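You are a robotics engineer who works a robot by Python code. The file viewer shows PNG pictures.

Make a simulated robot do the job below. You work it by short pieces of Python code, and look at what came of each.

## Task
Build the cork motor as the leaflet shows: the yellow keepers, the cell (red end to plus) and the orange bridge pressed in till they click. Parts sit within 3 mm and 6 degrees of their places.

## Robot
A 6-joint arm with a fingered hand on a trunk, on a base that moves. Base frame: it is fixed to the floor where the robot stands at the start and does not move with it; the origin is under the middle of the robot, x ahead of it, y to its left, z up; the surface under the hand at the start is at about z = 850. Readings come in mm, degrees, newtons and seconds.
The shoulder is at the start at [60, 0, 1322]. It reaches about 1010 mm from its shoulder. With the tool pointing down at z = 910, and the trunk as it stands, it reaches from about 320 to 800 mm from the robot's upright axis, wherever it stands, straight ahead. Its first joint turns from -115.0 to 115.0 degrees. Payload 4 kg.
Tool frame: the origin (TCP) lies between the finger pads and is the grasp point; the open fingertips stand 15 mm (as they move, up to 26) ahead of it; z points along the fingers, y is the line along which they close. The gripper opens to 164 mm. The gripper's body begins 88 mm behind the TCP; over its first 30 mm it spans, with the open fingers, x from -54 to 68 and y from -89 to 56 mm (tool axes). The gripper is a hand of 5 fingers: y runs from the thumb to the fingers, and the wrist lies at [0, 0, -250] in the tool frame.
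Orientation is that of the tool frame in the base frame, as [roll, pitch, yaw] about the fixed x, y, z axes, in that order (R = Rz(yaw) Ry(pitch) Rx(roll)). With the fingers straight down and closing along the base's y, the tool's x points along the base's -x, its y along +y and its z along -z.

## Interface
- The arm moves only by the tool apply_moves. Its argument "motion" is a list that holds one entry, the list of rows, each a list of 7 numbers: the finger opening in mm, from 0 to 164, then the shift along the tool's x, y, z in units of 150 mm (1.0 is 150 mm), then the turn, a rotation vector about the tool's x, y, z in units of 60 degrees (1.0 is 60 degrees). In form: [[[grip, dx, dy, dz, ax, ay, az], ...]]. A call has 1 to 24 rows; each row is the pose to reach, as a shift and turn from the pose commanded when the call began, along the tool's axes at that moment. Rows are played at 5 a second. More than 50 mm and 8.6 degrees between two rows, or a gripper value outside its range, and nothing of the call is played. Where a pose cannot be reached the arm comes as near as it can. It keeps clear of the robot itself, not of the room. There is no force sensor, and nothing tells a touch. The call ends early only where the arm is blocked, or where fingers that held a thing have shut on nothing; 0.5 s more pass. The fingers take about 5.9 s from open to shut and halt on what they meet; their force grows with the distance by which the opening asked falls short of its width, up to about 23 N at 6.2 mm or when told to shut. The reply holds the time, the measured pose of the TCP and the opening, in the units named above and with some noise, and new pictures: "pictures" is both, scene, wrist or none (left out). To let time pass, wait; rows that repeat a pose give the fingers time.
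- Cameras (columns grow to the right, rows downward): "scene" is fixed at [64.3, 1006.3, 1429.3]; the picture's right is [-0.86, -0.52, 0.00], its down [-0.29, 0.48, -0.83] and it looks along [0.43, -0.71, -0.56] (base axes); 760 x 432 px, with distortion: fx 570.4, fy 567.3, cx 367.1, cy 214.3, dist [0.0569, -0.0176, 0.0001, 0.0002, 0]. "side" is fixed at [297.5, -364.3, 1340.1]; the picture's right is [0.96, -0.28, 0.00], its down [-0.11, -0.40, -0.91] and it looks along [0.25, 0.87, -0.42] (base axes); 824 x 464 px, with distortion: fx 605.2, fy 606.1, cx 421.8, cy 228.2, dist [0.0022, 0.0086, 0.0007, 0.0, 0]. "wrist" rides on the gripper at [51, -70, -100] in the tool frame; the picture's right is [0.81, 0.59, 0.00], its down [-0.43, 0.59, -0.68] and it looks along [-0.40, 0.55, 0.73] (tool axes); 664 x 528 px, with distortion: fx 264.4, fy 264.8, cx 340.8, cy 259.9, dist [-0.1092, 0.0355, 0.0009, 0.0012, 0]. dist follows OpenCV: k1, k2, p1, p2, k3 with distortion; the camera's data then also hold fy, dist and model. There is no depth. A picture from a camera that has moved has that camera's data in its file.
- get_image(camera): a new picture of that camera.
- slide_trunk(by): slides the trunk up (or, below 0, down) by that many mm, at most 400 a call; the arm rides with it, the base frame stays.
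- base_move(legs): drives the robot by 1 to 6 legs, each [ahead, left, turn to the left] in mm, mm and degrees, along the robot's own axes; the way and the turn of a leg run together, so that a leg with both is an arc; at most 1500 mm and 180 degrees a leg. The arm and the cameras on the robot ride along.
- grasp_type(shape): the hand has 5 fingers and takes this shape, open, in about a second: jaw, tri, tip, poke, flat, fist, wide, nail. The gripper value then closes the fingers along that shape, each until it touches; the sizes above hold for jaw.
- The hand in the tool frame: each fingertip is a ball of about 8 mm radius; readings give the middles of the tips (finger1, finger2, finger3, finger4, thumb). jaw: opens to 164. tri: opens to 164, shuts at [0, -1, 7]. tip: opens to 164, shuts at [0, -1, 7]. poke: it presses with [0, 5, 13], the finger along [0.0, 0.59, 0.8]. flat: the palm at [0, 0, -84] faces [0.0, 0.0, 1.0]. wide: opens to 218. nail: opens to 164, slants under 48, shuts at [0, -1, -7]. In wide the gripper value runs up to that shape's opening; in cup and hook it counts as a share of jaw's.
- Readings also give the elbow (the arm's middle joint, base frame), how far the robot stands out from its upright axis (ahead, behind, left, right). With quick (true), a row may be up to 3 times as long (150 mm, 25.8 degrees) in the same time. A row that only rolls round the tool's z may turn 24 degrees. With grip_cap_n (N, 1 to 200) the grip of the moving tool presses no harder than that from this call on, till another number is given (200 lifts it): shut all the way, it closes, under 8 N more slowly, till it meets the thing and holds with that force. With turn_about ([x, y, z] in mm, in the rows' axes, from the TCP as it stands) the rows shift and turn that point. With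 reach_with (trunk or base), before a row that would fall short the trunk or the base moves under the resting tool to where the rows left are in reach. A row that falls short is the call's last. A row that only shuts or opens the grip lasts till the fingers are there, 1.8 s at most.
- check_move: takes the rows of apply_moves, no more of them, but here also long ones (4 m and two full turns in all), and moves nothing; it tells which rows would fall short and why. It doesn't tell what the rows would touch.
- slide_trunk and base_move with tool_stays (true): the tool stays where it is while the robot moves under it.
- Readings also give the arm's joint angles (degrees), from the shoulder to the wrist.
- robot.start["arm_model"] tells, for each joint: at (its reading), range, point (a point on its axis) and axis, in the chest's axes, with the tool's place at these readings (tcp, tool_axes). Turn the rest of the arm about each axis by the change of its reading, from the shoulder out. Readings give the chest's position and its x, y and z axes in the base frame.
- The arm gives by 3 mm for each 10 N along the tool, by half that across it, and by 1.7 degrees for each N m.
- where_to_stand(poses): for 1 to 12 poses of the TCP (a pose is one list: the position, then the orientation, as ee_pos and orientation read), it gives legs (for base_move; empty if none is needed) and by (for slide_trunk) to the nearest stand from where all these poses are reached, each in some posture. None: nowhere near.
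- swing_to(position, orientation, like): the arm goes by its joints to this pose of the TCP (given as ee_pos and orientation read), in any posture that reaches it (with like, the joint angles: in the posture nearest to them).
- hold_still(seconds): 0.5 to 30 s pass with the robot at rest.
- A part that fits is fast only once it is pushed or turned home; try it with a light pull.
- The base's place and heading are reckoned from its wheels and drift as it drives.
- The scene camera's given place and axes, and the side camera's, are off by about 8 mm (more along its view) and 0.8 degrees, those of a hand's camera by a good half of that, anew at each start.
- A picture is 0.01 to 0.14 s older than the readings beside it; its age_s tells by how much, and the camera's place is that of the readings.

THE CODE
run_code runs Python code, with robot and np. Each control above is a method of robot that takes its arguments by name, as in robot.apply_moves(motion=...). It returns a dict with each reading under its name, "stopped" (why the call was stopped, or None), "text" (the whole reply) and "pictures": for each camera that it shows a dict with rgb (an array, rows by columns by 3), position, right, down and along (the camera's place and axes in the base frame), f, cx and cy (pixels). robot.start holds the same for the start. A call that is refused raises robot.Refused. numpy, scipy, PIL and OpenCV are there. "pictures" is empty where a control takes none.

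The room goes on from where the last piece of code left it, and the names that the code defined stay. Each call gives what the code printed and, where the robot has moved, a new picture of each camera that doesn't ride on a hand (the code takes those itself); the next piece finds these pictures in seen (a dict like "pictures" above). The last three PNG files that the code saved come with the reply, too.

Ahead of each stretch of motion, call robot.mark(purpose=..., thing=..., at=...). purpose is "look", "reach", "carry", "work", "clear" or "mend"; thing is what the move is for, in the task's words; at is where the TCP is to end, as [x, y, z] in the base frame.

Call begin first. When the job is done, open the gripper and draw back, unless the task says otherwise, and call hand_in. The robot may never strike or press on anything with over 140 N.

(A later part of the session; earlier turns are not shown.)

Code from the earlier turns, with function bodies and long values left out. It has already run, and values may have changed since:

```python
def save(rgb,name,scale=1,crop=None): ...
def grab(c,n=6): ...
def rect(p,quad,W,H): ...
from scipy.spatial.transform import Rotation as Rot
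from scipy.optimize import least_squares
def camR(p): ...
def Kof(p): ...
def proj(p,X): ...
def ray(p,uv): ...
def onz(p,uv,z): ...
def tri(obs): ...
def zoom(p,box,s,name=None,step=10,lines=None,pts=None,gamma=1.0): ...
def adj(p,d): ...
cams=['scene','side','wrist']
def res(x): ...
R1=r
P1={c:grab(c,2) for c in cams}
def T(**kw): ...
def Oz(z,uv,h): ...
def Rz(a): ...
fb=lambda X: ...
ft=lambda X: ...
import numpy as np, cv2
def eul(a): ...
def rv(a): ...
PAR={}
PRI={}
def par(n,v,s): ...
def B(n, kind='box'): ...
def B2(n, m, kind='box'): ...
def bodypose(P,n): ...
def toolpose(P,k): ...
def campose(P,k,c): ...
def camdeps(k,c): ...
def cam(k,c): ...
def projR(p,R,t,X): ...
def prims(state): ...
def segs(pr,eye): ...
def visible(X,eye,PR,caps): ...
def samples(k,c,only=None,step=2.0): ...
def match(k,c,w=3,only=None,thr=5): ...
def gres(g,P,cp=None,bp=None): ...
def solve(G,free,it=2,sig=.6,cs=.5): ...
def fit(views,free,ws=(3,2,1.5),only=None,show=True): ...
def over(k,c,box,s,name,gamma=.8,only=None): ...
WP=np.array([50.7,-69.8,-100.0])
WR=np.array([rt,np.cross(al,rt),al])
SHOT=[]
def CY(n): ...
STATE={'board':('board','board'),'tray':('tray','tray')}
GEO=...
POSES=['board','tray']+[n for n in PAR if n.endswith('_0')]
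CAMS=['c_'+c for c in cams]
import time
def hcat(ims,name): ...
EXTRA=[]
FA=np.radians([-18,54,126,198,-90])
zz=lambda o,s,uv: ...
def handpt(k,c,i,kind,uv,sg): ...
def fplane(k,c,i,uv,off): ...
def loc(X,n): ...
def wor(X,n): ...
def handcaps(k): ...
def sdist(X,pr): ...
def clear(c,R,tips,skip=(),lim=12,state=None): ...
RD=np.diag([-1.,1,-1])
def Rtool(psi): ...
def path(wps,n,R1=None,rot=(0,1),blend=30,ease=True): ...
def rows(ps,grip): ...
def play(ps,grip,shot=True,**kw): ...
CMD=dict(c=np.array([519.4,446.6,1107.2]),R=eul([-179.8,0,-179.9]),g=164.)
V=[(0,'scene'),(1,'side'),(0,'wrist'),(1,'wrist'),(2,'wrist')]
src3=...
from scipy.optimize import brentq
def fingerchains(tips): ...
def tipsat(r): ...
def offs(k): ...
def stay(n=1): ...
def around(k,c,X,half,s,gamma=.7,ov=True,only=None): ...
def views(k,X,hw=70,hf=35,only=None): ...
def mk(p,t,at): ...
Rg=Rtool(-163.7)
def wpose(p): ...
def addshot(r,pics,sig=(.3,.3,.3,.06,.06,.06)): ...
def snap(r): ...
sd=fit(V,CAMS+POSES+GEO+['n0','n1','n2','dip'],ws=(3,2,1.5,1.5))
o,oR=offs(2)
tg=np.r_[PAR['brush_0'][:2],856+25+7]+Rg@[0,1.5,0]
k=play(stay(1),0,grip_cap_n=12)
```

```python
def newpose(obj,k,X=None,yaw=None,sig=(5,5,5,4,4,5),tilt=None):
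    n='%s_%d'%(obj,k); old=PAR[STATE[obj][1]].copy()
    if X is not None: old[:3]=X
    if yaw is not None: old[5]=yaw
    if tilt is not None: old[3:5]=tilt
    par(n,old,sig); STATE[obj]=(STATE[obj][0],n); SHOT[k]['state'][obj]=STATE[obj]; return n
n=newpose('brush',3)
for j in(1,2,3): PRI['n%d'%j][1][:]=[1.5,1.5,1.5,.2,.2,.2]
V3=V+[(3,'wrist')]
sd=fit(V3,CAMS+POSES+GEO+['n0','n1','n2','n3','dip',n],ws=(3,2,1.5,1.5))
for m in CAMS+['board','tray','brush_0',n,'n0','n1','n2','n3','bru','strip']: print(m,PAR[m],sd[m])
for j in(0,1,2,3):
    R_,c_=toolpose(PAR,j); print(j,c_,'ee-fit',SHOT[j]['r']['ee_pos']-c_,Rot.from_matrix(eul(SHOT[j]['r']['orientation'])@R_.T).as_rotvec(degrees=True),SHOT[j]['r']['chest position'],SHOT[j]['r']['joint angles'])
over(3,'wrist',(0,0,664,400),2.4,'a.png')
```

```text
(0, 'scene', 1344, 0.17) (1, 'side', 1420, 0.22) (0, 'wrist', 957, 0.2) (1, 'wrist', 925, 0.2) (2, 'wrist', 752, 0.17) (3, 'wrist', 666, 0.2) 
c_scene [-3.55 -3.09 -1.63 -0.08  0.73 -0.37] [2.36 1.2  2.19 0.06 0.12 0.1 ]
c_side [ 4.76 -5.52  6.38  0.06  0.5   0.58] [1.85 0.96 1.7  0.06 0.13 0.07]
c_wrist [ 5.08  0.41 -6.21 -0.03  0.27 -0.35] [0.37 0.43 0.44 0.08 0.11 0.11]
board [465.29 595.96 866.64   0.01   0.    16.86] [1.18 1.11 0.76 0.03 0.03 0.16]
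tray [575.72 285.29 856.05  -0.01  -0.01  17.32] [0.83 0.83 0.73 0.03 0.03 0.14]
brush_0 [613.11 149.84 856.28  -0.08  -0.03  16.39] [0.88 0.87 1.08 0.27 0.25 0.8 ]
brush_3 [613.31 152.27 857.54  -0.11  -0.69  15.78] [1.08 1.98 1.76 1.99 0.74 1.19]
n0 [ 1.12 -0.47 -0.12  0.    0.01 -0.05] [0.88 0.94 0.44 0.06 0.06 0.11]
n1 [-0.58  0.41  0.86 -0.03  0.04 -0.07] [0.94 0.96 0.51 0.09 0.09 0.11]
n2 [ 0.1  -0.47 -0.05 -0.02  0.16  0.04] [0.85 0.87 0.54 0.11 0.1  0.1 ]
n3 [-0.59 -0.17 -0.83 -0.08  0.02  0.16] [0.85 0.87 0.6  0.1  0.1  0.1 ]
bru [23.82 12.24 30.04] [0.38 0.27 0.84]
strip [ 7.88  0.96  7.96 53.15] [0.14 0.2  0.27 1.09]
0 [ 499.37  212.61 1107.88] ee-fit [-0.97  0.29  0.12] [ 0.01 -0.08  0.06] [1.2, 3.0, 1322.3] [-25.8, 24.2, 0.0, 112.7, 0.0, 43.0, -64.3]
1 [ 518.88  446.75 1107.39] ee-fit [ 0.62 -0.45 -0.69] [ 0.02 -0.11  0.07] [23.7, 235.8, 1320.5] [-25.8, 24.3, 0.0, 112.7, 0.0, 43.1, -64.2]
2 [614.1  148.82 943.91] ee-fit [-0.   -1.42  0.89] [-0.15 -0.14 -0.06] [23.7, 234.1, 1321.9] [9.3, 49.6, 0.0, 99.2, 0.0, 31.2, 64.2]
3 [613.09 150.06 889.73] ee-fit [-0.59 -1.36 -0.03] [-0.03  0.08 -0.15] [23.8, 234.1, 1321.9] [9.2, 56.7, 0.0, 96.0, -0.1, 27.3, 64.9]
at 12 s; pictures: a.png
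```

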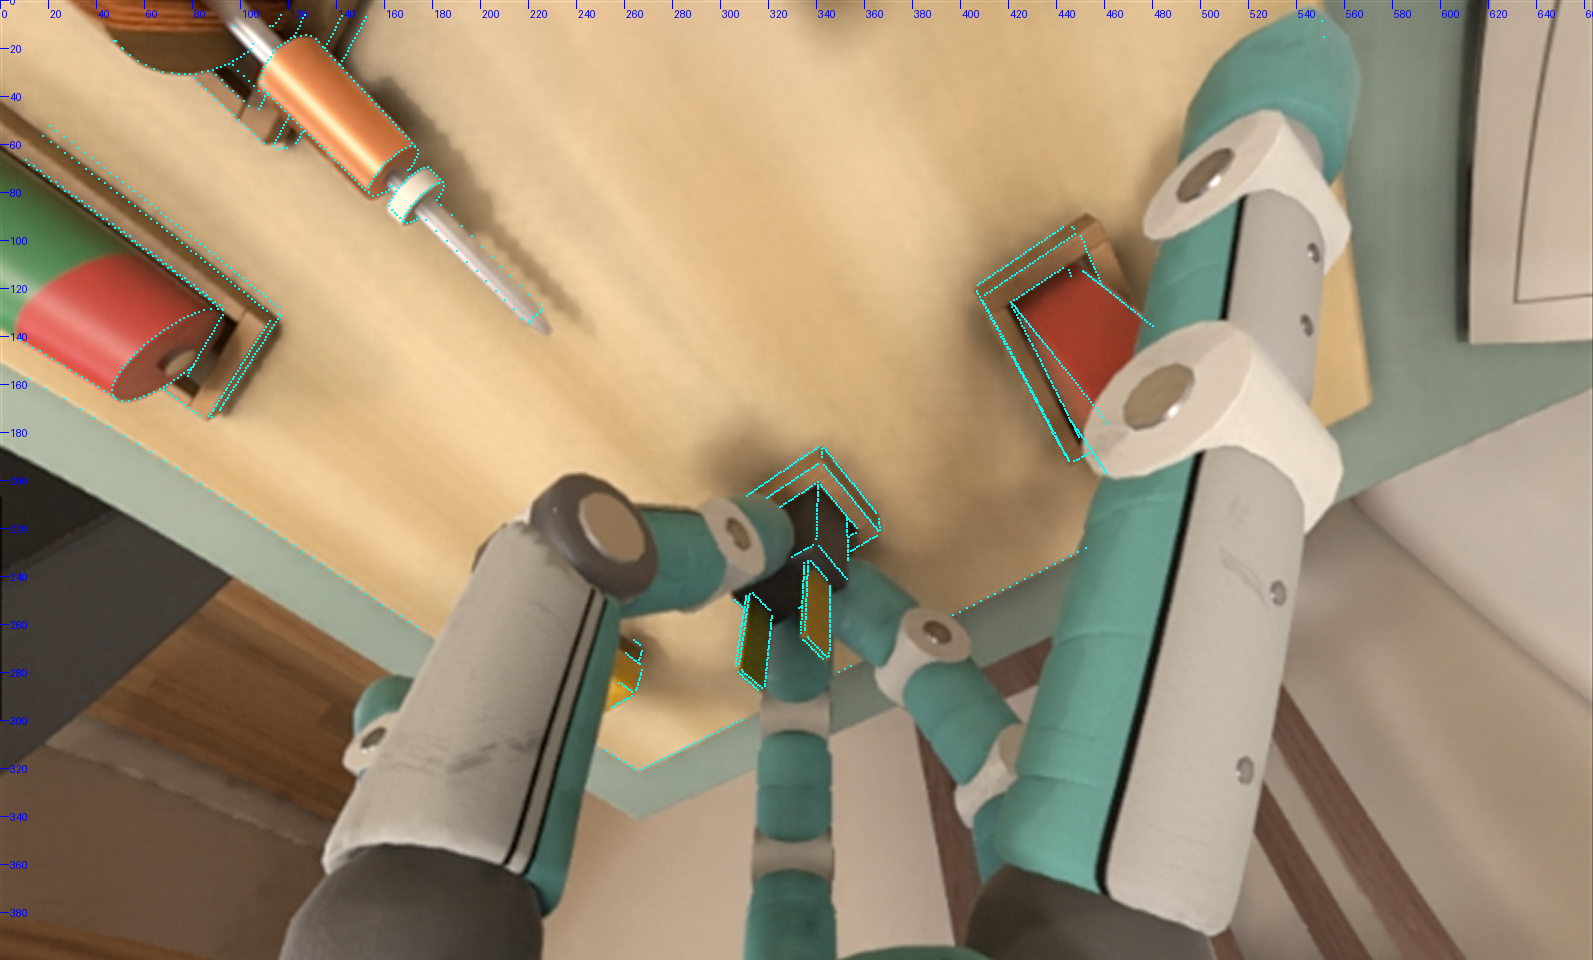

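```python
SIGN=(.6,.6,.6,.1,.1,.1)
def avgpose(r,pics):
    R,c=wpose(pics['wrist']); return Rot.from_matrix([R,eul(r['orientation'])]).mean().as_matrix(),(c+r['ee_pos'])/2
def addshot(r,pics,sig=SIGN):
    k=len(SHOT); R,c=avgpose(r,pics)
    SHOT.append(dict(R=R,c=c,pics=pics,tips=r['fingertips'],state=dict(STATE),r={a:b for a,b in r.items() if a!='pictures'})); par('n%d'%k,np.zeros(6),sig); return k
for j in(1,2,3):
    R_,c_=toolpose(PAR,j); SHOT[j]['R'],SHOT[j]['c']=avgpose(SHOT[j]['r'],SHOT[j]['pics']); par('n%d'%j,np.zeros(6),SIGN)
    PAR['n%d'%j][:]=np.r_[c_-SHOT[j]['c'],Rot.from_matrix(R_@SHOT[j]['R'].T).as_rotvec(degrees=True)]
par('zm',[24.5,44,8,3.9],[1,1,1,.5]); par('hred',[70.6,-140],2); par('hblue',[70.6,50],2)
PAR['brush_3'][:]=[613.1,150.7,856.2,0,0,16]; PRI['brush_3']=(PAR['brush_3'].copy(),np.array([2,2,.7,2,2,3]))
for o_ in['p1','p2','red','blue','brush']: EXTRA.append((['tray',o_+'_0'],lambda o=o_:np.array([(PAR[o+'_0'][2]-PAR['tray'][2])/.3])))
V=V3; NS=['n0','n1','n2','n3']
sd=fit(V+[(3,'side')],CAMS+POSES+GEO+NS+['dip','brush_3'],ws=(2,1.5,1.5))
for m in CAMS+['board','tray','brush_0','brush_3','bru','mag','post','zm']: print(m,PAR[m],sd[m])
def inhand(obj,k):
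    R,c=toolpose(PAR,k); Rb,t=bodypose(PAR,SHOT[k]['state'][obj][1]); return R.T@Rb,R.T@(t-c)
def toolfor(H,X,Rb):
    R=Rb@H[0].T; return np.array(X)-R@H[1],R
def carrypose(obj,k,H,sig=(1.5,1.5,1.5,2,2,2)):
    R,c=toolpose(PAR,k); Rb=R@H[0]; z=Rb[:,2]; ax=np.cross([0,0,1],z); w=np.degrees(np.arcsin(np.linalg.norm(ax)))*ax/(np.linalg.norm(ax)+1e-12)
    M=rv(w).T@Rb; return newpose(obj,k,c+R@H[1],np.degrees(np.arctan2(M[1,0],M[0,0])),sig,w[:2])
H=inhand('brush',3); print(H[1])
tg,Rg=toolfor(H,wor([*PAR['sB'],15],'board'),Rz(PAR['board'][5])); print(tg,Rot.from_matrix(Rg@RD).as_euler('xyz',degrees=True))
Rg=Rtool(-163)
ps=path([CMD['c']+[0,0,65],tg+[0,0,45],tg],18,Rg,rot=(.3,.8),blend=[45,35])
print([clear(x,R,tipsat(14),['brush'],8) for x,R in ps])
rw=np.array(rows(ps,0)); d=np.diff(np.vstack([np.zeros(7),rw]),axis=0); print(np.linalg.norm(d[:,1:4],axis=1)*150)
mk('carry','brush block',tg-[0,0,15])
k=play(ps,0)
n=carrypose('brush',k,H)
views(k,tg-[0,0,25])
over(k,'wrist',(0,0,664,400),2.4,'c.png')
```

```text
(0, 'scene', 1352, 0.17) (1, 'side', 1435, 0.2) (0, 'wrist', 974, 0.21) (1, 'wrist', 924, 0.21) (2, 'wrist', 780, 0.17) (3, 'wrist', 709, 0.23) (3, 'side', 1199, 0.2) 
c_scene [-4.53 -2.72 -0.88 -0.05  0.79 -0.32] [1.77 0.99 1.71 0.05 0.09 0.09]
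c_side [ 4.04 -5.14  6.49  0.06  0.58  0.59] [1.44 0.75 1.26 0.05 0.11 0.06]
c_wrist [ 5.2   0.21 -6.2  -0.03  0.21 -0.33] [0.32 0.39 0.36 0.06 0.09 0.09]
board [465.91 595.49 866.31   0.02   0.    16.79] [0.77 0.68 0.5  0.03 0.03 0.13]
tray [575.87 284.73 855.95  -0.01  -0.02  17.22] [0.39 0.38 0.46 0.03 0.03 0.11]
brush_0 [613.07 149.35 855.87  -0.06  -0.02  16.24] [0.47 0.46 0.5  0.28 0.25 0.75]
brush_3 [613.35 150.36 856.63  -0.75  -0.85  13.8 ] [0.6  0.94 0.52 1.34 0.7  1.17]
bru [23.83 12.18 30.45] [0.33 0.28 0.38]
mag [13.47 32.34 63.67] [0.09 0.16 0.28]
post [29.28 11.6  62.23] [0.23 0.17 0.29]
zm [24.84 44.52  7.72  3.74] [0.13 0.26 0.16 0.07]
[ 0.57 -0.77 33.21]
[502.47 563.99 914.5 ] [  -0.95   -0.84 -160.81]
[[], [], [], [], [], [], [], [], [], [], [], [], [], [], [], [], [], []]
[ 4.54 12.92 20.18 25.88 31.35 35.98 39.12 41.22 42.27 42.27 41.22 39.12 35.98 31.78 25.82 19.88 12.91  4.54]
t 13.5 stopped stopped in row 6: the held thing left the tool; the commanded pose is now the measured one pos [595.2, 213.4, 957.1] meas-cmd [  92.73 -350.59   42.6 ] [-0.25  0.13 -1.  ] open 0.0 tips [[6.7, 6.3, 10.2], [-6.4, 6.0, 11.6], [-0.8, -7.1, 7.0]]
t: 13.5
ee_pos: [595.2, 213.4, 957.1]
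orientation: [179.8, 0.2, 16.0]
opening: 0.0
shape: tri
fingertips: [[113.1, -36.8, -11.1], [6.7, 6.3, 10.2], [-6.4, 6.0, 11.6], [-109.3, -35.3, -8.5], [-0.8, -7.1, 7.0]]
joint angles: [2.4, 45.7, 0.0, 104.8, -0.4, 29.5, 72.0]
elbow: [361.6, 221.4, 1541.7]
joints allow a turn about the tool's z of: [100.0, -240.0]
trunk travel left (down, up): [-850.0, 140.0]
robot x, y, heading: [21.7, 235.7, -0.0]
stands out: [685.0, 316.0, 308.0, 308.0]
chest position: [23.5, 236.5, 1321.9]
chest axes: [[1.0, 0.0008, -0.0017], [-0.0008, 1.0, -0.0015], [0.0017, 0.0015, 1.0]]
stopped in row 6: the held thing left the tool; the commanded pose is now the measured one
shot 4 rest [595.63 212.3  956.72] off [  93.16 -351.69   42.22] [-0.15  0.14 -0.96]
at 14 s; pictures: scene, side, a.png, b.png, c.png
```

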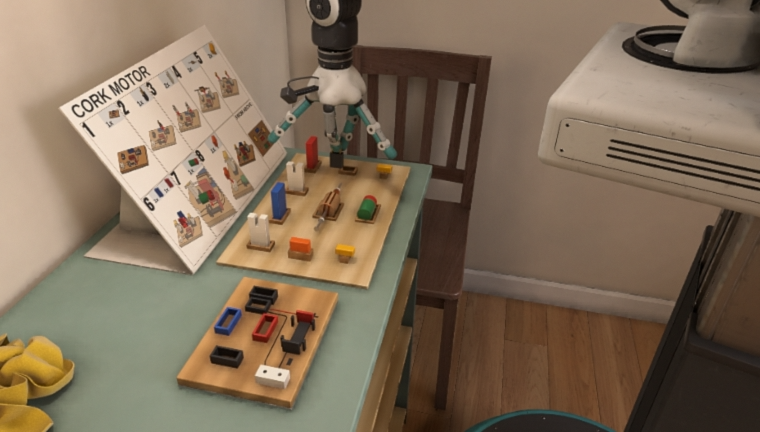

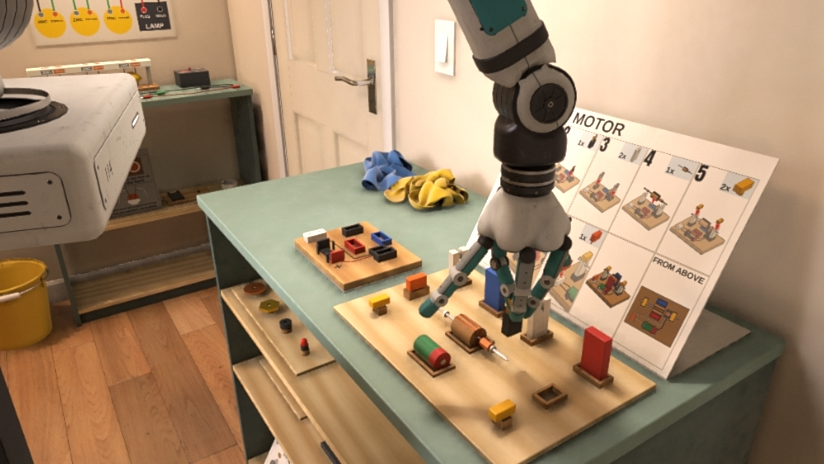

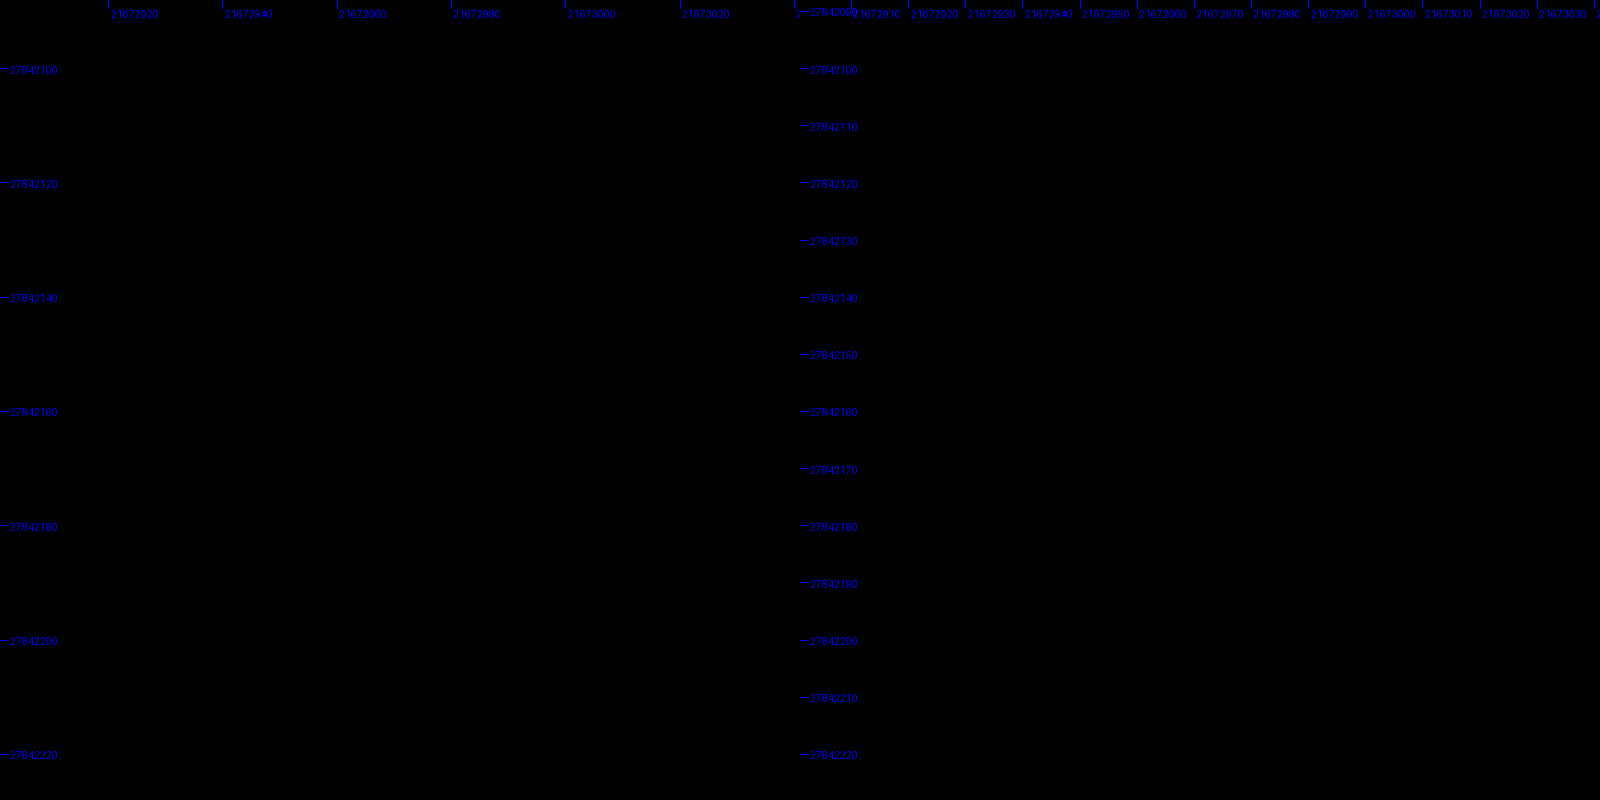

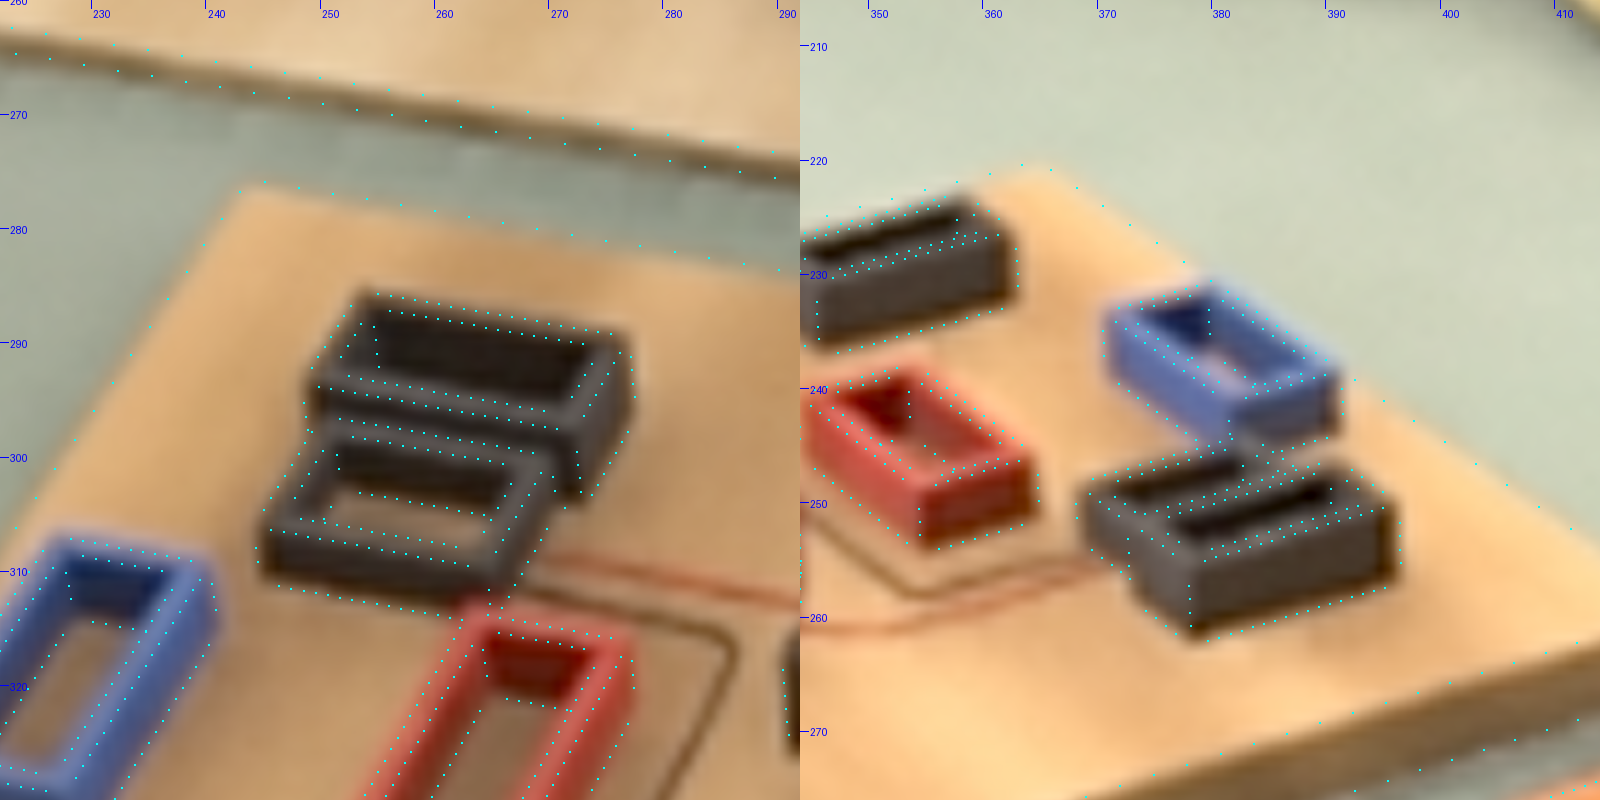

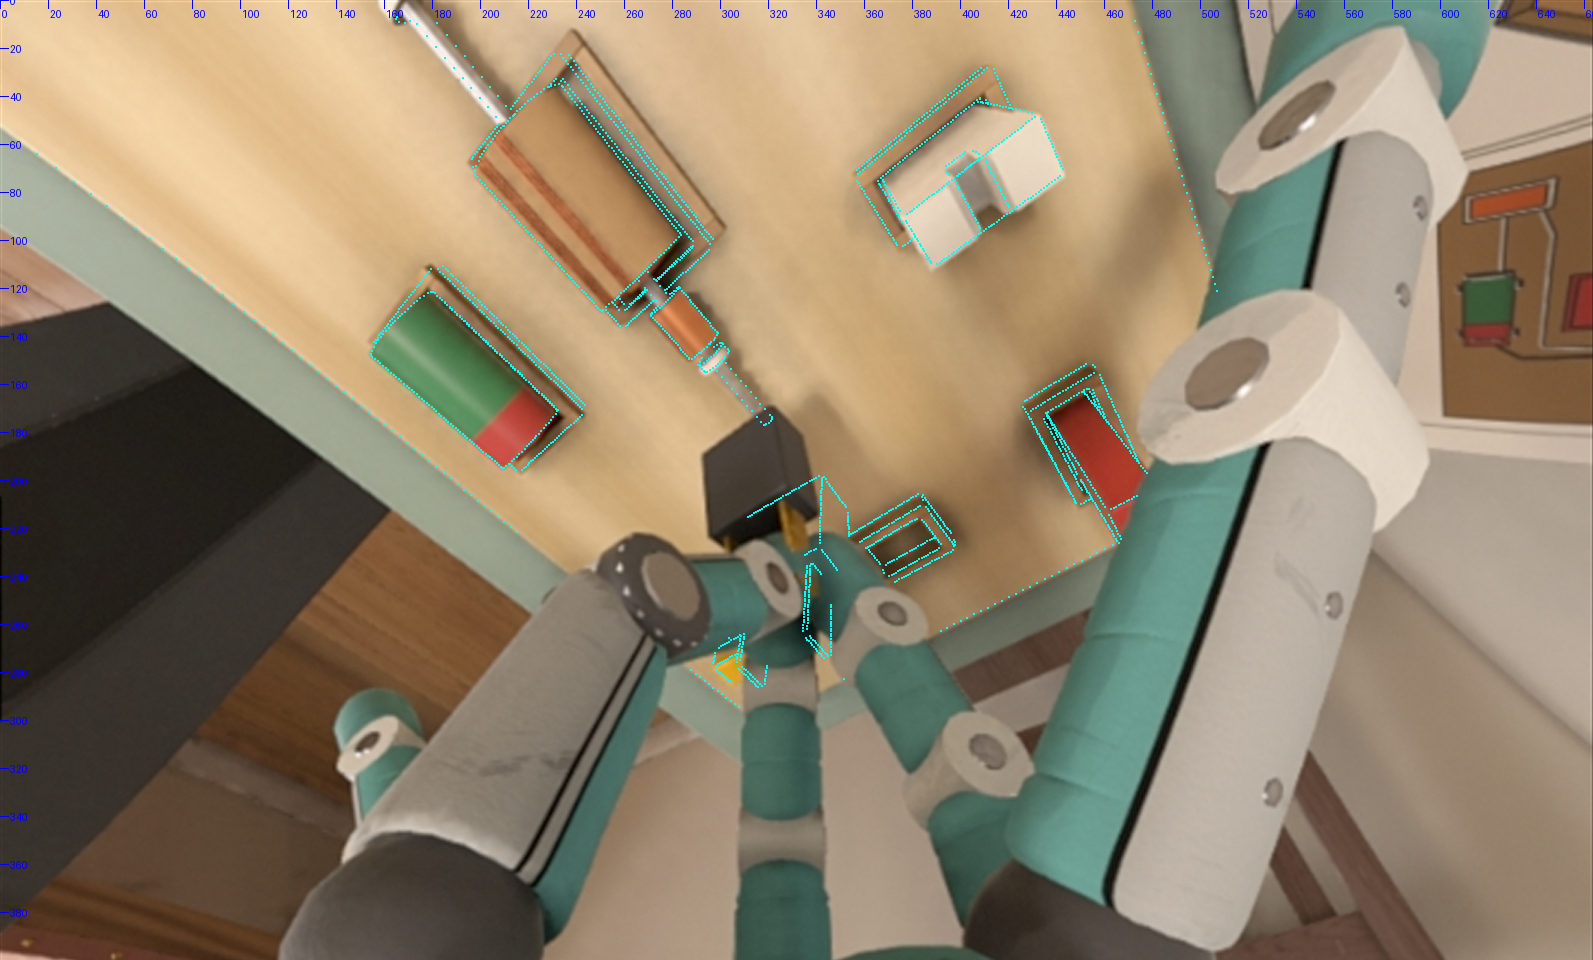

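```python
r=SHOT[4]['r']; CMD.update(c=np.array(r['ee_pos']),R=eul(r['orientation'])); SHOT[4]['cmd']=dict(CMD)
def play(ps,grip,shot=True,**kw):
    r=robot.apply_moves(motion=[rows(ps,grip)],**kw)
    CMD['c'],CMD['R']=ps[-1][0].copy(),ps[-1][1].copy(); CMD['g']=float(np.ravel(grip)[-1])
    print('t',r['t'],'stopped',r['stopped'],'pos',r['ee_pos'],'meas-cmd',np.array(r['ee_pos'])-CMD['c'],Rot.from_matrix(eul(r['orientation'])@CMD['R'].T).as_rotvec(degrees=True),'open',r['opening'],'tips',[r['fingertips'][i] for i in(1,2,4)])
    global LAST; LAST=r
    if r['stopped']:
        print(r['text']); CMD.update(c=np.array(r['ee_pos']),R=eul(r['orientation'])); snap(r); raise RuntimeError('stopped')
    if shot: return snap(r)
    return r
k=snap(r); n=carrypose('brush',k,H)
X=CMD['c']-[0,0,22]
hcat([around(k,'wrist',X,65,7,.6,False),around(4,'wrist',X,65,5,.6,False)],'a.png')
hcat([around(k,'scene',X,28,14,.6,False),around(k,'side',X,36,11,.6,False)],'b.png')
```

```text
shot 5 rest [595.63 212.3  956.72] off [ 0.43 -1.1  -0.38] [0.1  0.01 0.04]
at 14 s; pictures: a.png, b.png
```

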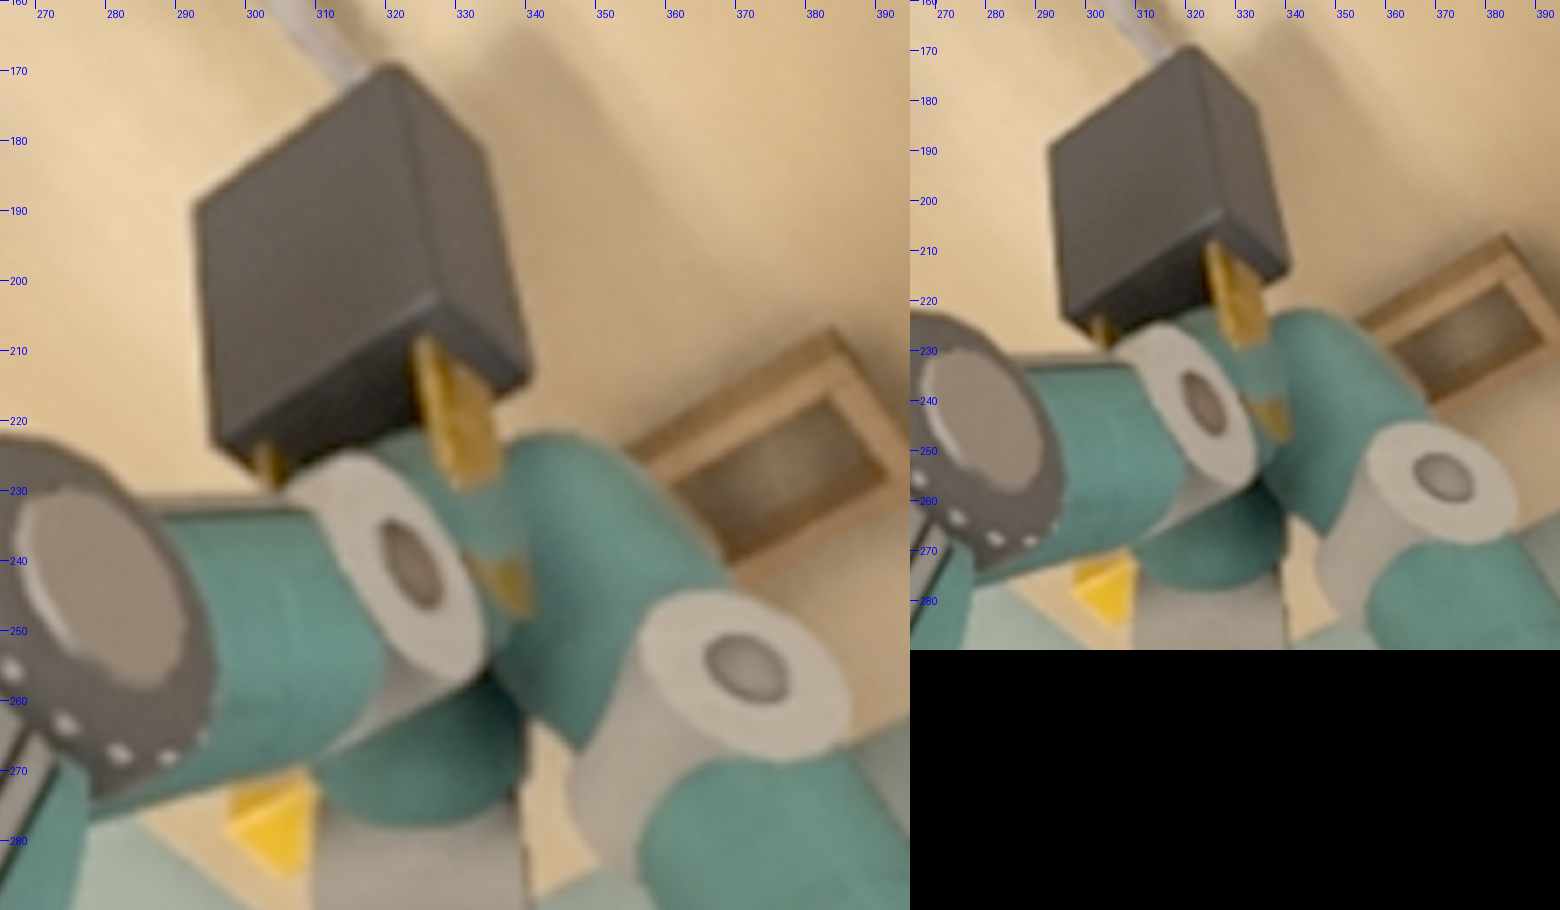

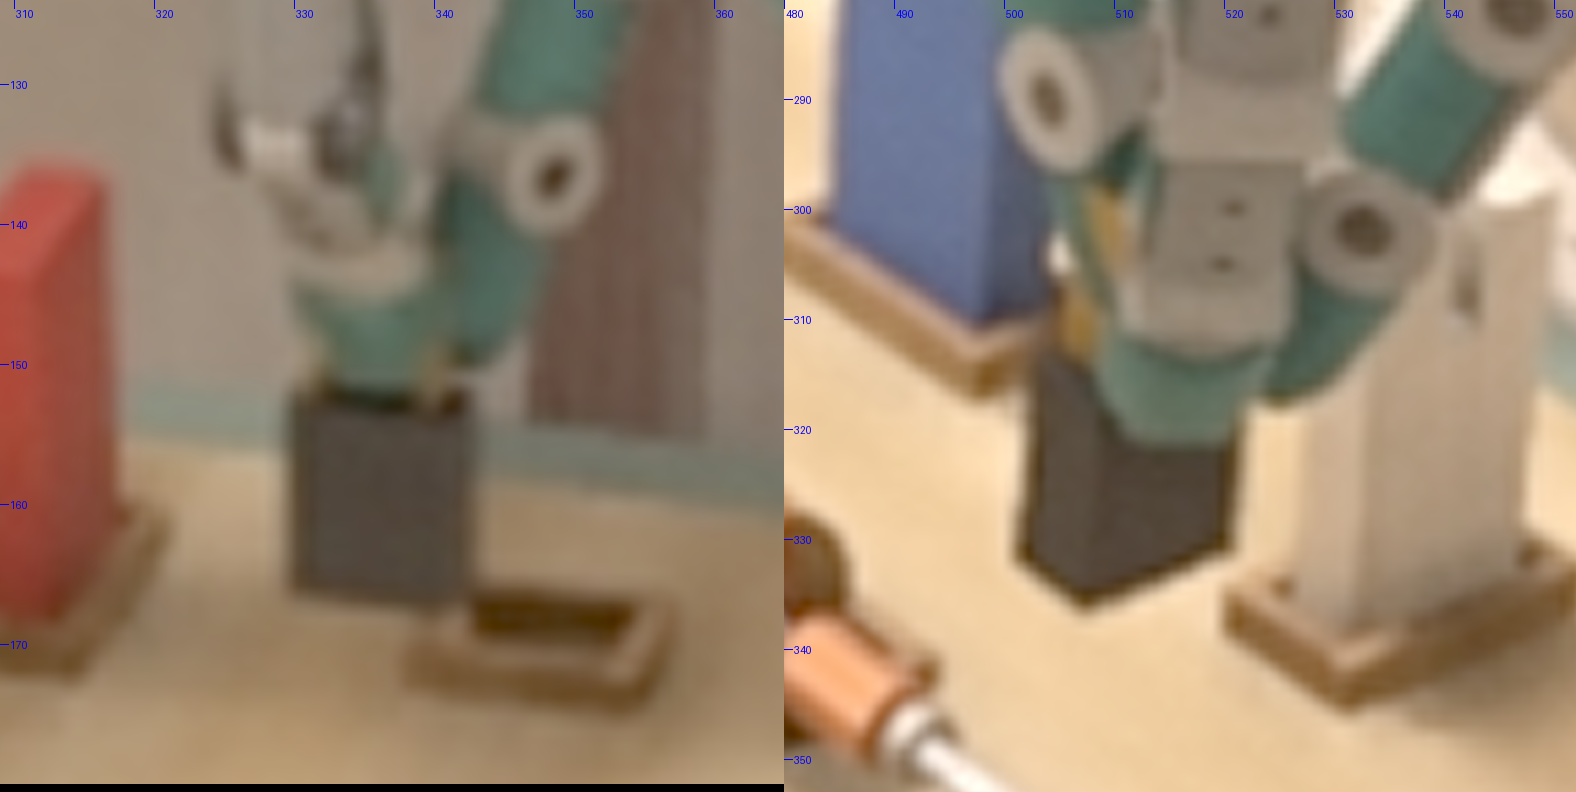

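```python
def ptfit(n,pts):
    def f(x):
        PAR[n][:]=x; R,t=bodypose(PAR,n)
        return np.concatenate([proj(cam(k_,c_),t+R@np.array(l))[0]-uv for k_,c_,l,uv in pts])
    s=least_squares(f,PAR[n].copy()); print(f(s.x).round(1)); PRI[n]=(s.x.copy(),np.array([3,3,3,5,5,5.]))
a,b,h=PAR['bru']*[.5,.5,1]
ptfit(n,[(5,'wrist',l,zz((265,160),7,uv)) for l,uv in[((a,b,0),(391,60)),((-a,b,0),(191,207)),((a,-b,0),(485,148)),((a,b,h),(432,293)),((-a,b,h),(211,443)),((a,-b,h),(536,377))]]+[(5,'side',l,zz((480,281),11,(u-784,v))) for l,(u,v) in[((-a,b,0),(1013,562)),((-a,-b,0),(1085,610)),((a,-b,0),(1236,547))]])
par('zr',[42,55,5.5,4],[1,1,1,.5]); par('hrot',[-10,10],1); par('zc',[38,60.5,5,4],[1,1,1,.5]); par('hcell',[-78,0],1)
fit([(5,'wrist')],['n5'],ws=(3,2),only=['tray','p1','cell','rotor','red'])
V=[(0,'scene'),(1,'side'),(0,'wrist'),(1,'wrist'),(2,'wrist'),(3,'wrist'),(5,'wrist')]; NS=['n0','n1','n2','n3','n5']
sd=fit(V+[(5,'side'),(5,'scene')],CAMS+POSES+GEO+NS+['dip','brush_3',n],ws=(2,1.5,1.5))
for m in CAMS+['board','tray',n,'n5','bru','strip','post','slot','zr','zc','cork','cel']: print(m,PAR[m],sd[m])
H=inhand('brush',5); print(H[1],Rot.from_matrix(H[0]@np.diag([1,-1,-1])).as_rotvec(degrees=True))
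print('tips in brush frame',(np.array(SHOT[5]['tips'])[[1,2,4]]-H[1])@H[0])
views(5,X,60,25)
over(5,'wrist',(120,0,500,280),4,'c.png')
```

```text
[ 2.2 -0.2  3.5  1.2  1.9 -0.7 -0.4 -0.5  0.2  1.1 -0.6 -0.4 -4.4 -1.  -4.4  0.5 -4.5 -0.9]
(5, 'wrist', 994, 0.44) 
(0, 'scene', 1347, 0.18) (1, 'side', 1467, 0.21) (0, 'wrist', 967, 0.2) (1, 'wrist', 932, 0.23) (2, 'wrist', 801, 0.2) (3, 'wrist', 730, 0.19) (5, 'wrist', 1106, 0.25) (5, 'side', 1317, 0.21) (5, 'scene', 1347, 0.17) 
c_scene [-4.16 -2.77 -0.49 -0.04  0.77 -0.26] [1.74 0.87 1.64 0.05 0.09 0.08]
c_side [ 4.27 -4.61  6.88  0.12  0.56  0.55] [1.4  0.71 1.24 0.04 0.1  0.05]
c_wrist [ 5.78  0.   -6.4  -0.11  0.1  -0.37] [0.3  0.37 0.35 0.05 0.09 0.09]
board [465.96 595.41 866.77   0.02   0.    16.8 ] [0.74 0.64 0.5  0.03 0.03 0.13]
tray [575.97 284.86 856.41  -0.02  -0.03  17.22] [0.34 0.34 0.46 0.02 0.03 0.11]
brush_5 [589.15 228.81 908.07  14.59   5.58  16.48] [0.4  0.43 0.68 0.68 0.36 1.02]
n5 [ 0.41  0.17 -0.5   0.    0.16  0.02] [0.32 0.33 0.28 0.07 0.06 0.05]
bru [23.94 12.53 30.23] [0.2  0.2  0.35]
strip [ 7.89  0.97  8.07 53.45] [0.11 0.19 0.26 0.58]
post [29.75 11.74 62.37] [0.12 0.1  0.28]
slot [ 5.13 47.76] [0.14 0.57]
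zr [39.74 55.67  4.99  4.33] [0.15 0.15 0.12 0.09]
zc [38.04 61.45  5.17  3.63] [0.17 0.16 0.13 0.06]
cork [15.01 42.17] [0.05 0.13]
cel [13.36 48.52] [0.04 0.15]
[ -1.83 -17.65  48.15] [15.63 -0.94 -0.46]
tips in brush frame [[  7.71 -12.89  43.14]
 [ -5.36 -12.9   41.49]
 [  0.3    0.92  42.49]]
at 14 s; pictures: a.png, b.png, c.png
```

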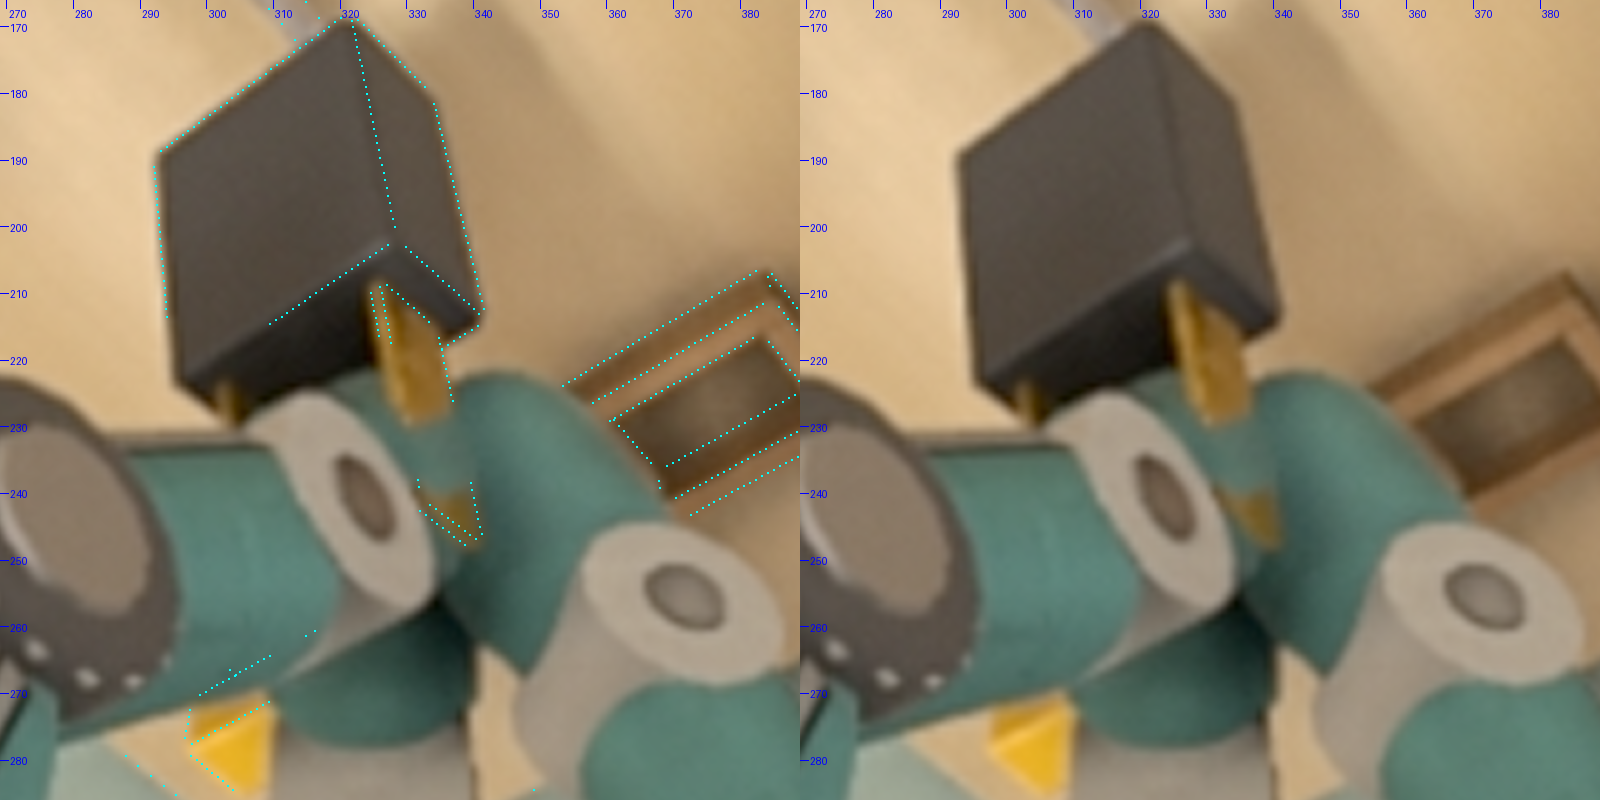

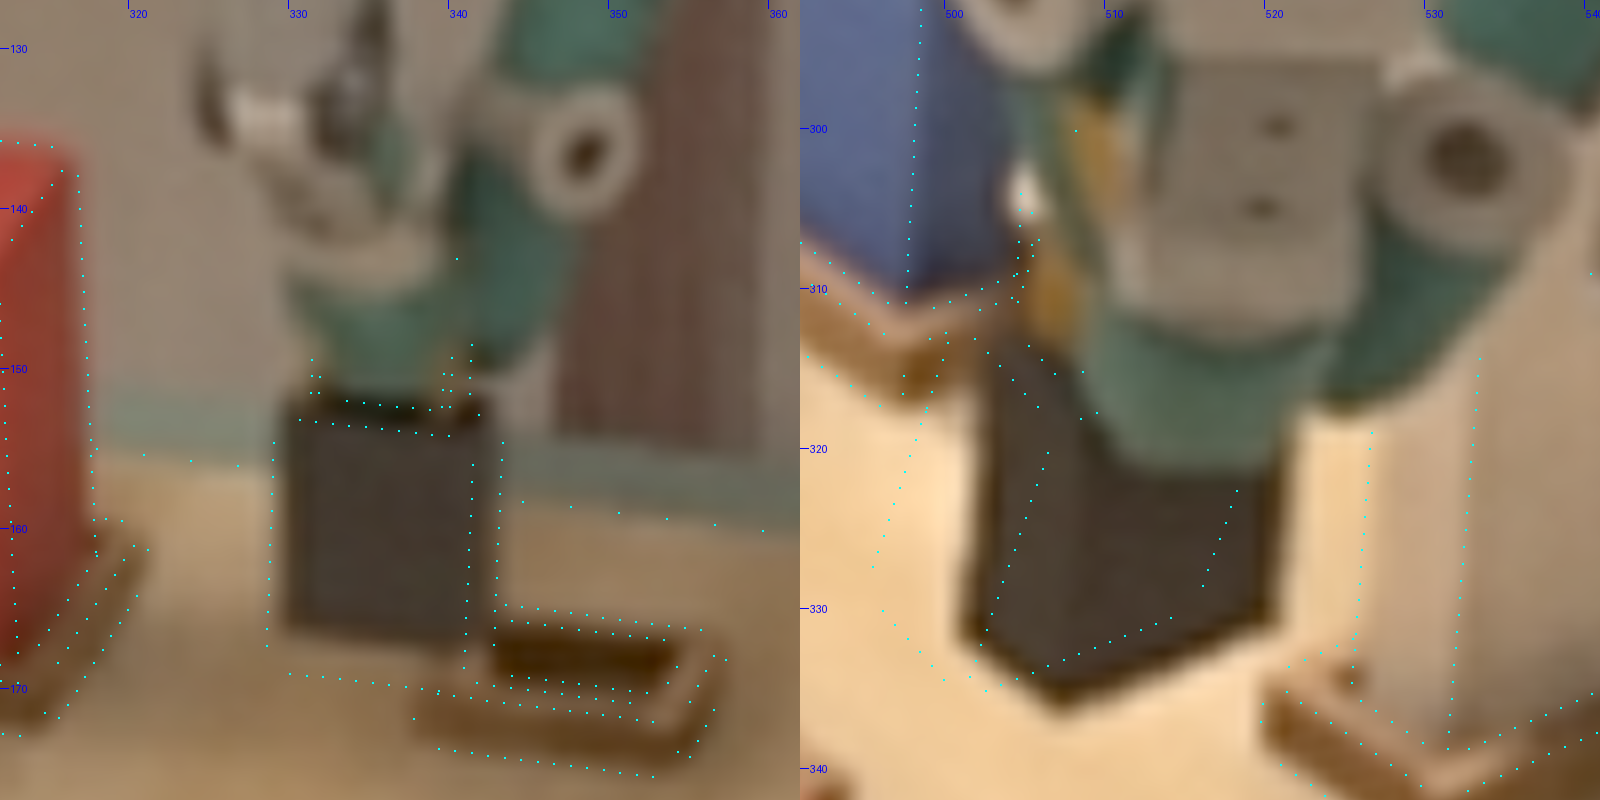

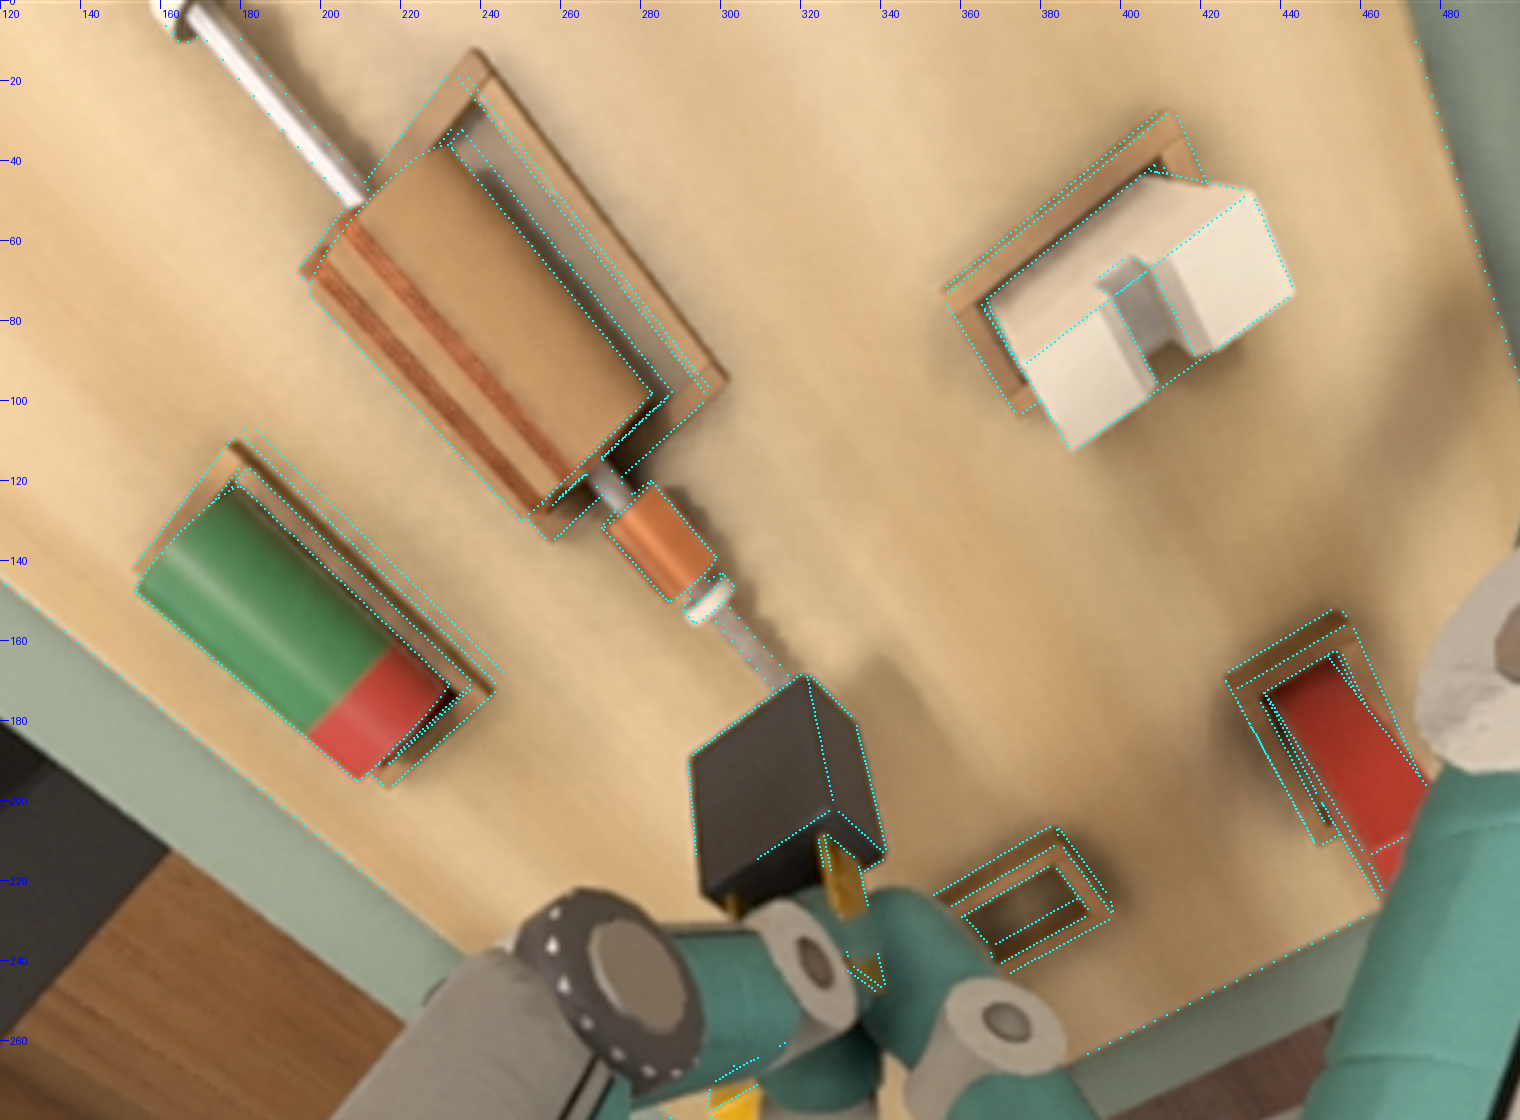

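```python
for j in(2,3,4,5): print(j,{c:SHOT[j]['pics'][c]['age_s'] for c in cams})
print({c:float(np.abs(SHOT[4]['pics'][c]['rgb']-SHOT[5]['pics'][c]['rgb']).mean()) for c in cams})
rr=robot.get_image(camera='wrist'); print({a:b for a,b in rr.items() if a!='pictures'})
def handover(k,c,X,half,s):
    R,t=toolpose(PAR,k); L=[];pts=[]
    for ch in fingerchains(SHOT[k]['tips']):
        ch=np.array(ch)@R.T+t; L+=[(ch[j],ch[j+1]) for j in range(3)]; pts+=list(ch)
    u=np.round(proj(cam(k,c),X)[0]); return zoom(cam(k,c),(u[0]-half,u[1]-half,u[0]+half,u[1]+half),s,lines=L,pts=np.array(pts),gamma=.7)
hcat([handover(5,'scene',X+[0,0,50],70,5.5),handover(5,'side',X+[0,0,50],100,4)],'a.png')
hcat([zoom(SHOT[3]['pics']['wrist'],(0,0,664,528),1.2,step=50),zoom(SHOT[5]['pics']['wrist'],(0,0,664,528),1.2,step=50)],'b.png')
```

```text
2 {'scene': 0.059, 'side': 0.085, 'wrist': 0.05}
3 {'scene': 0.072, 'side': 0.099, 'wrist': 0.03}
4 {'scene': 0.064, 'side': 0.091, 'wrist': 0.023}
5 {'scene': 0.064, 'side': 0.091, 'wrist': 0.023}
{'scene': 0.8013797402381897, 'side': 0.9552479386329651, 'wrist': 4.502944469451904}
{'stopped': None, 'text': 'taken', 'taken': ''}
at 14 s; pictures: a.png, b.png
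```

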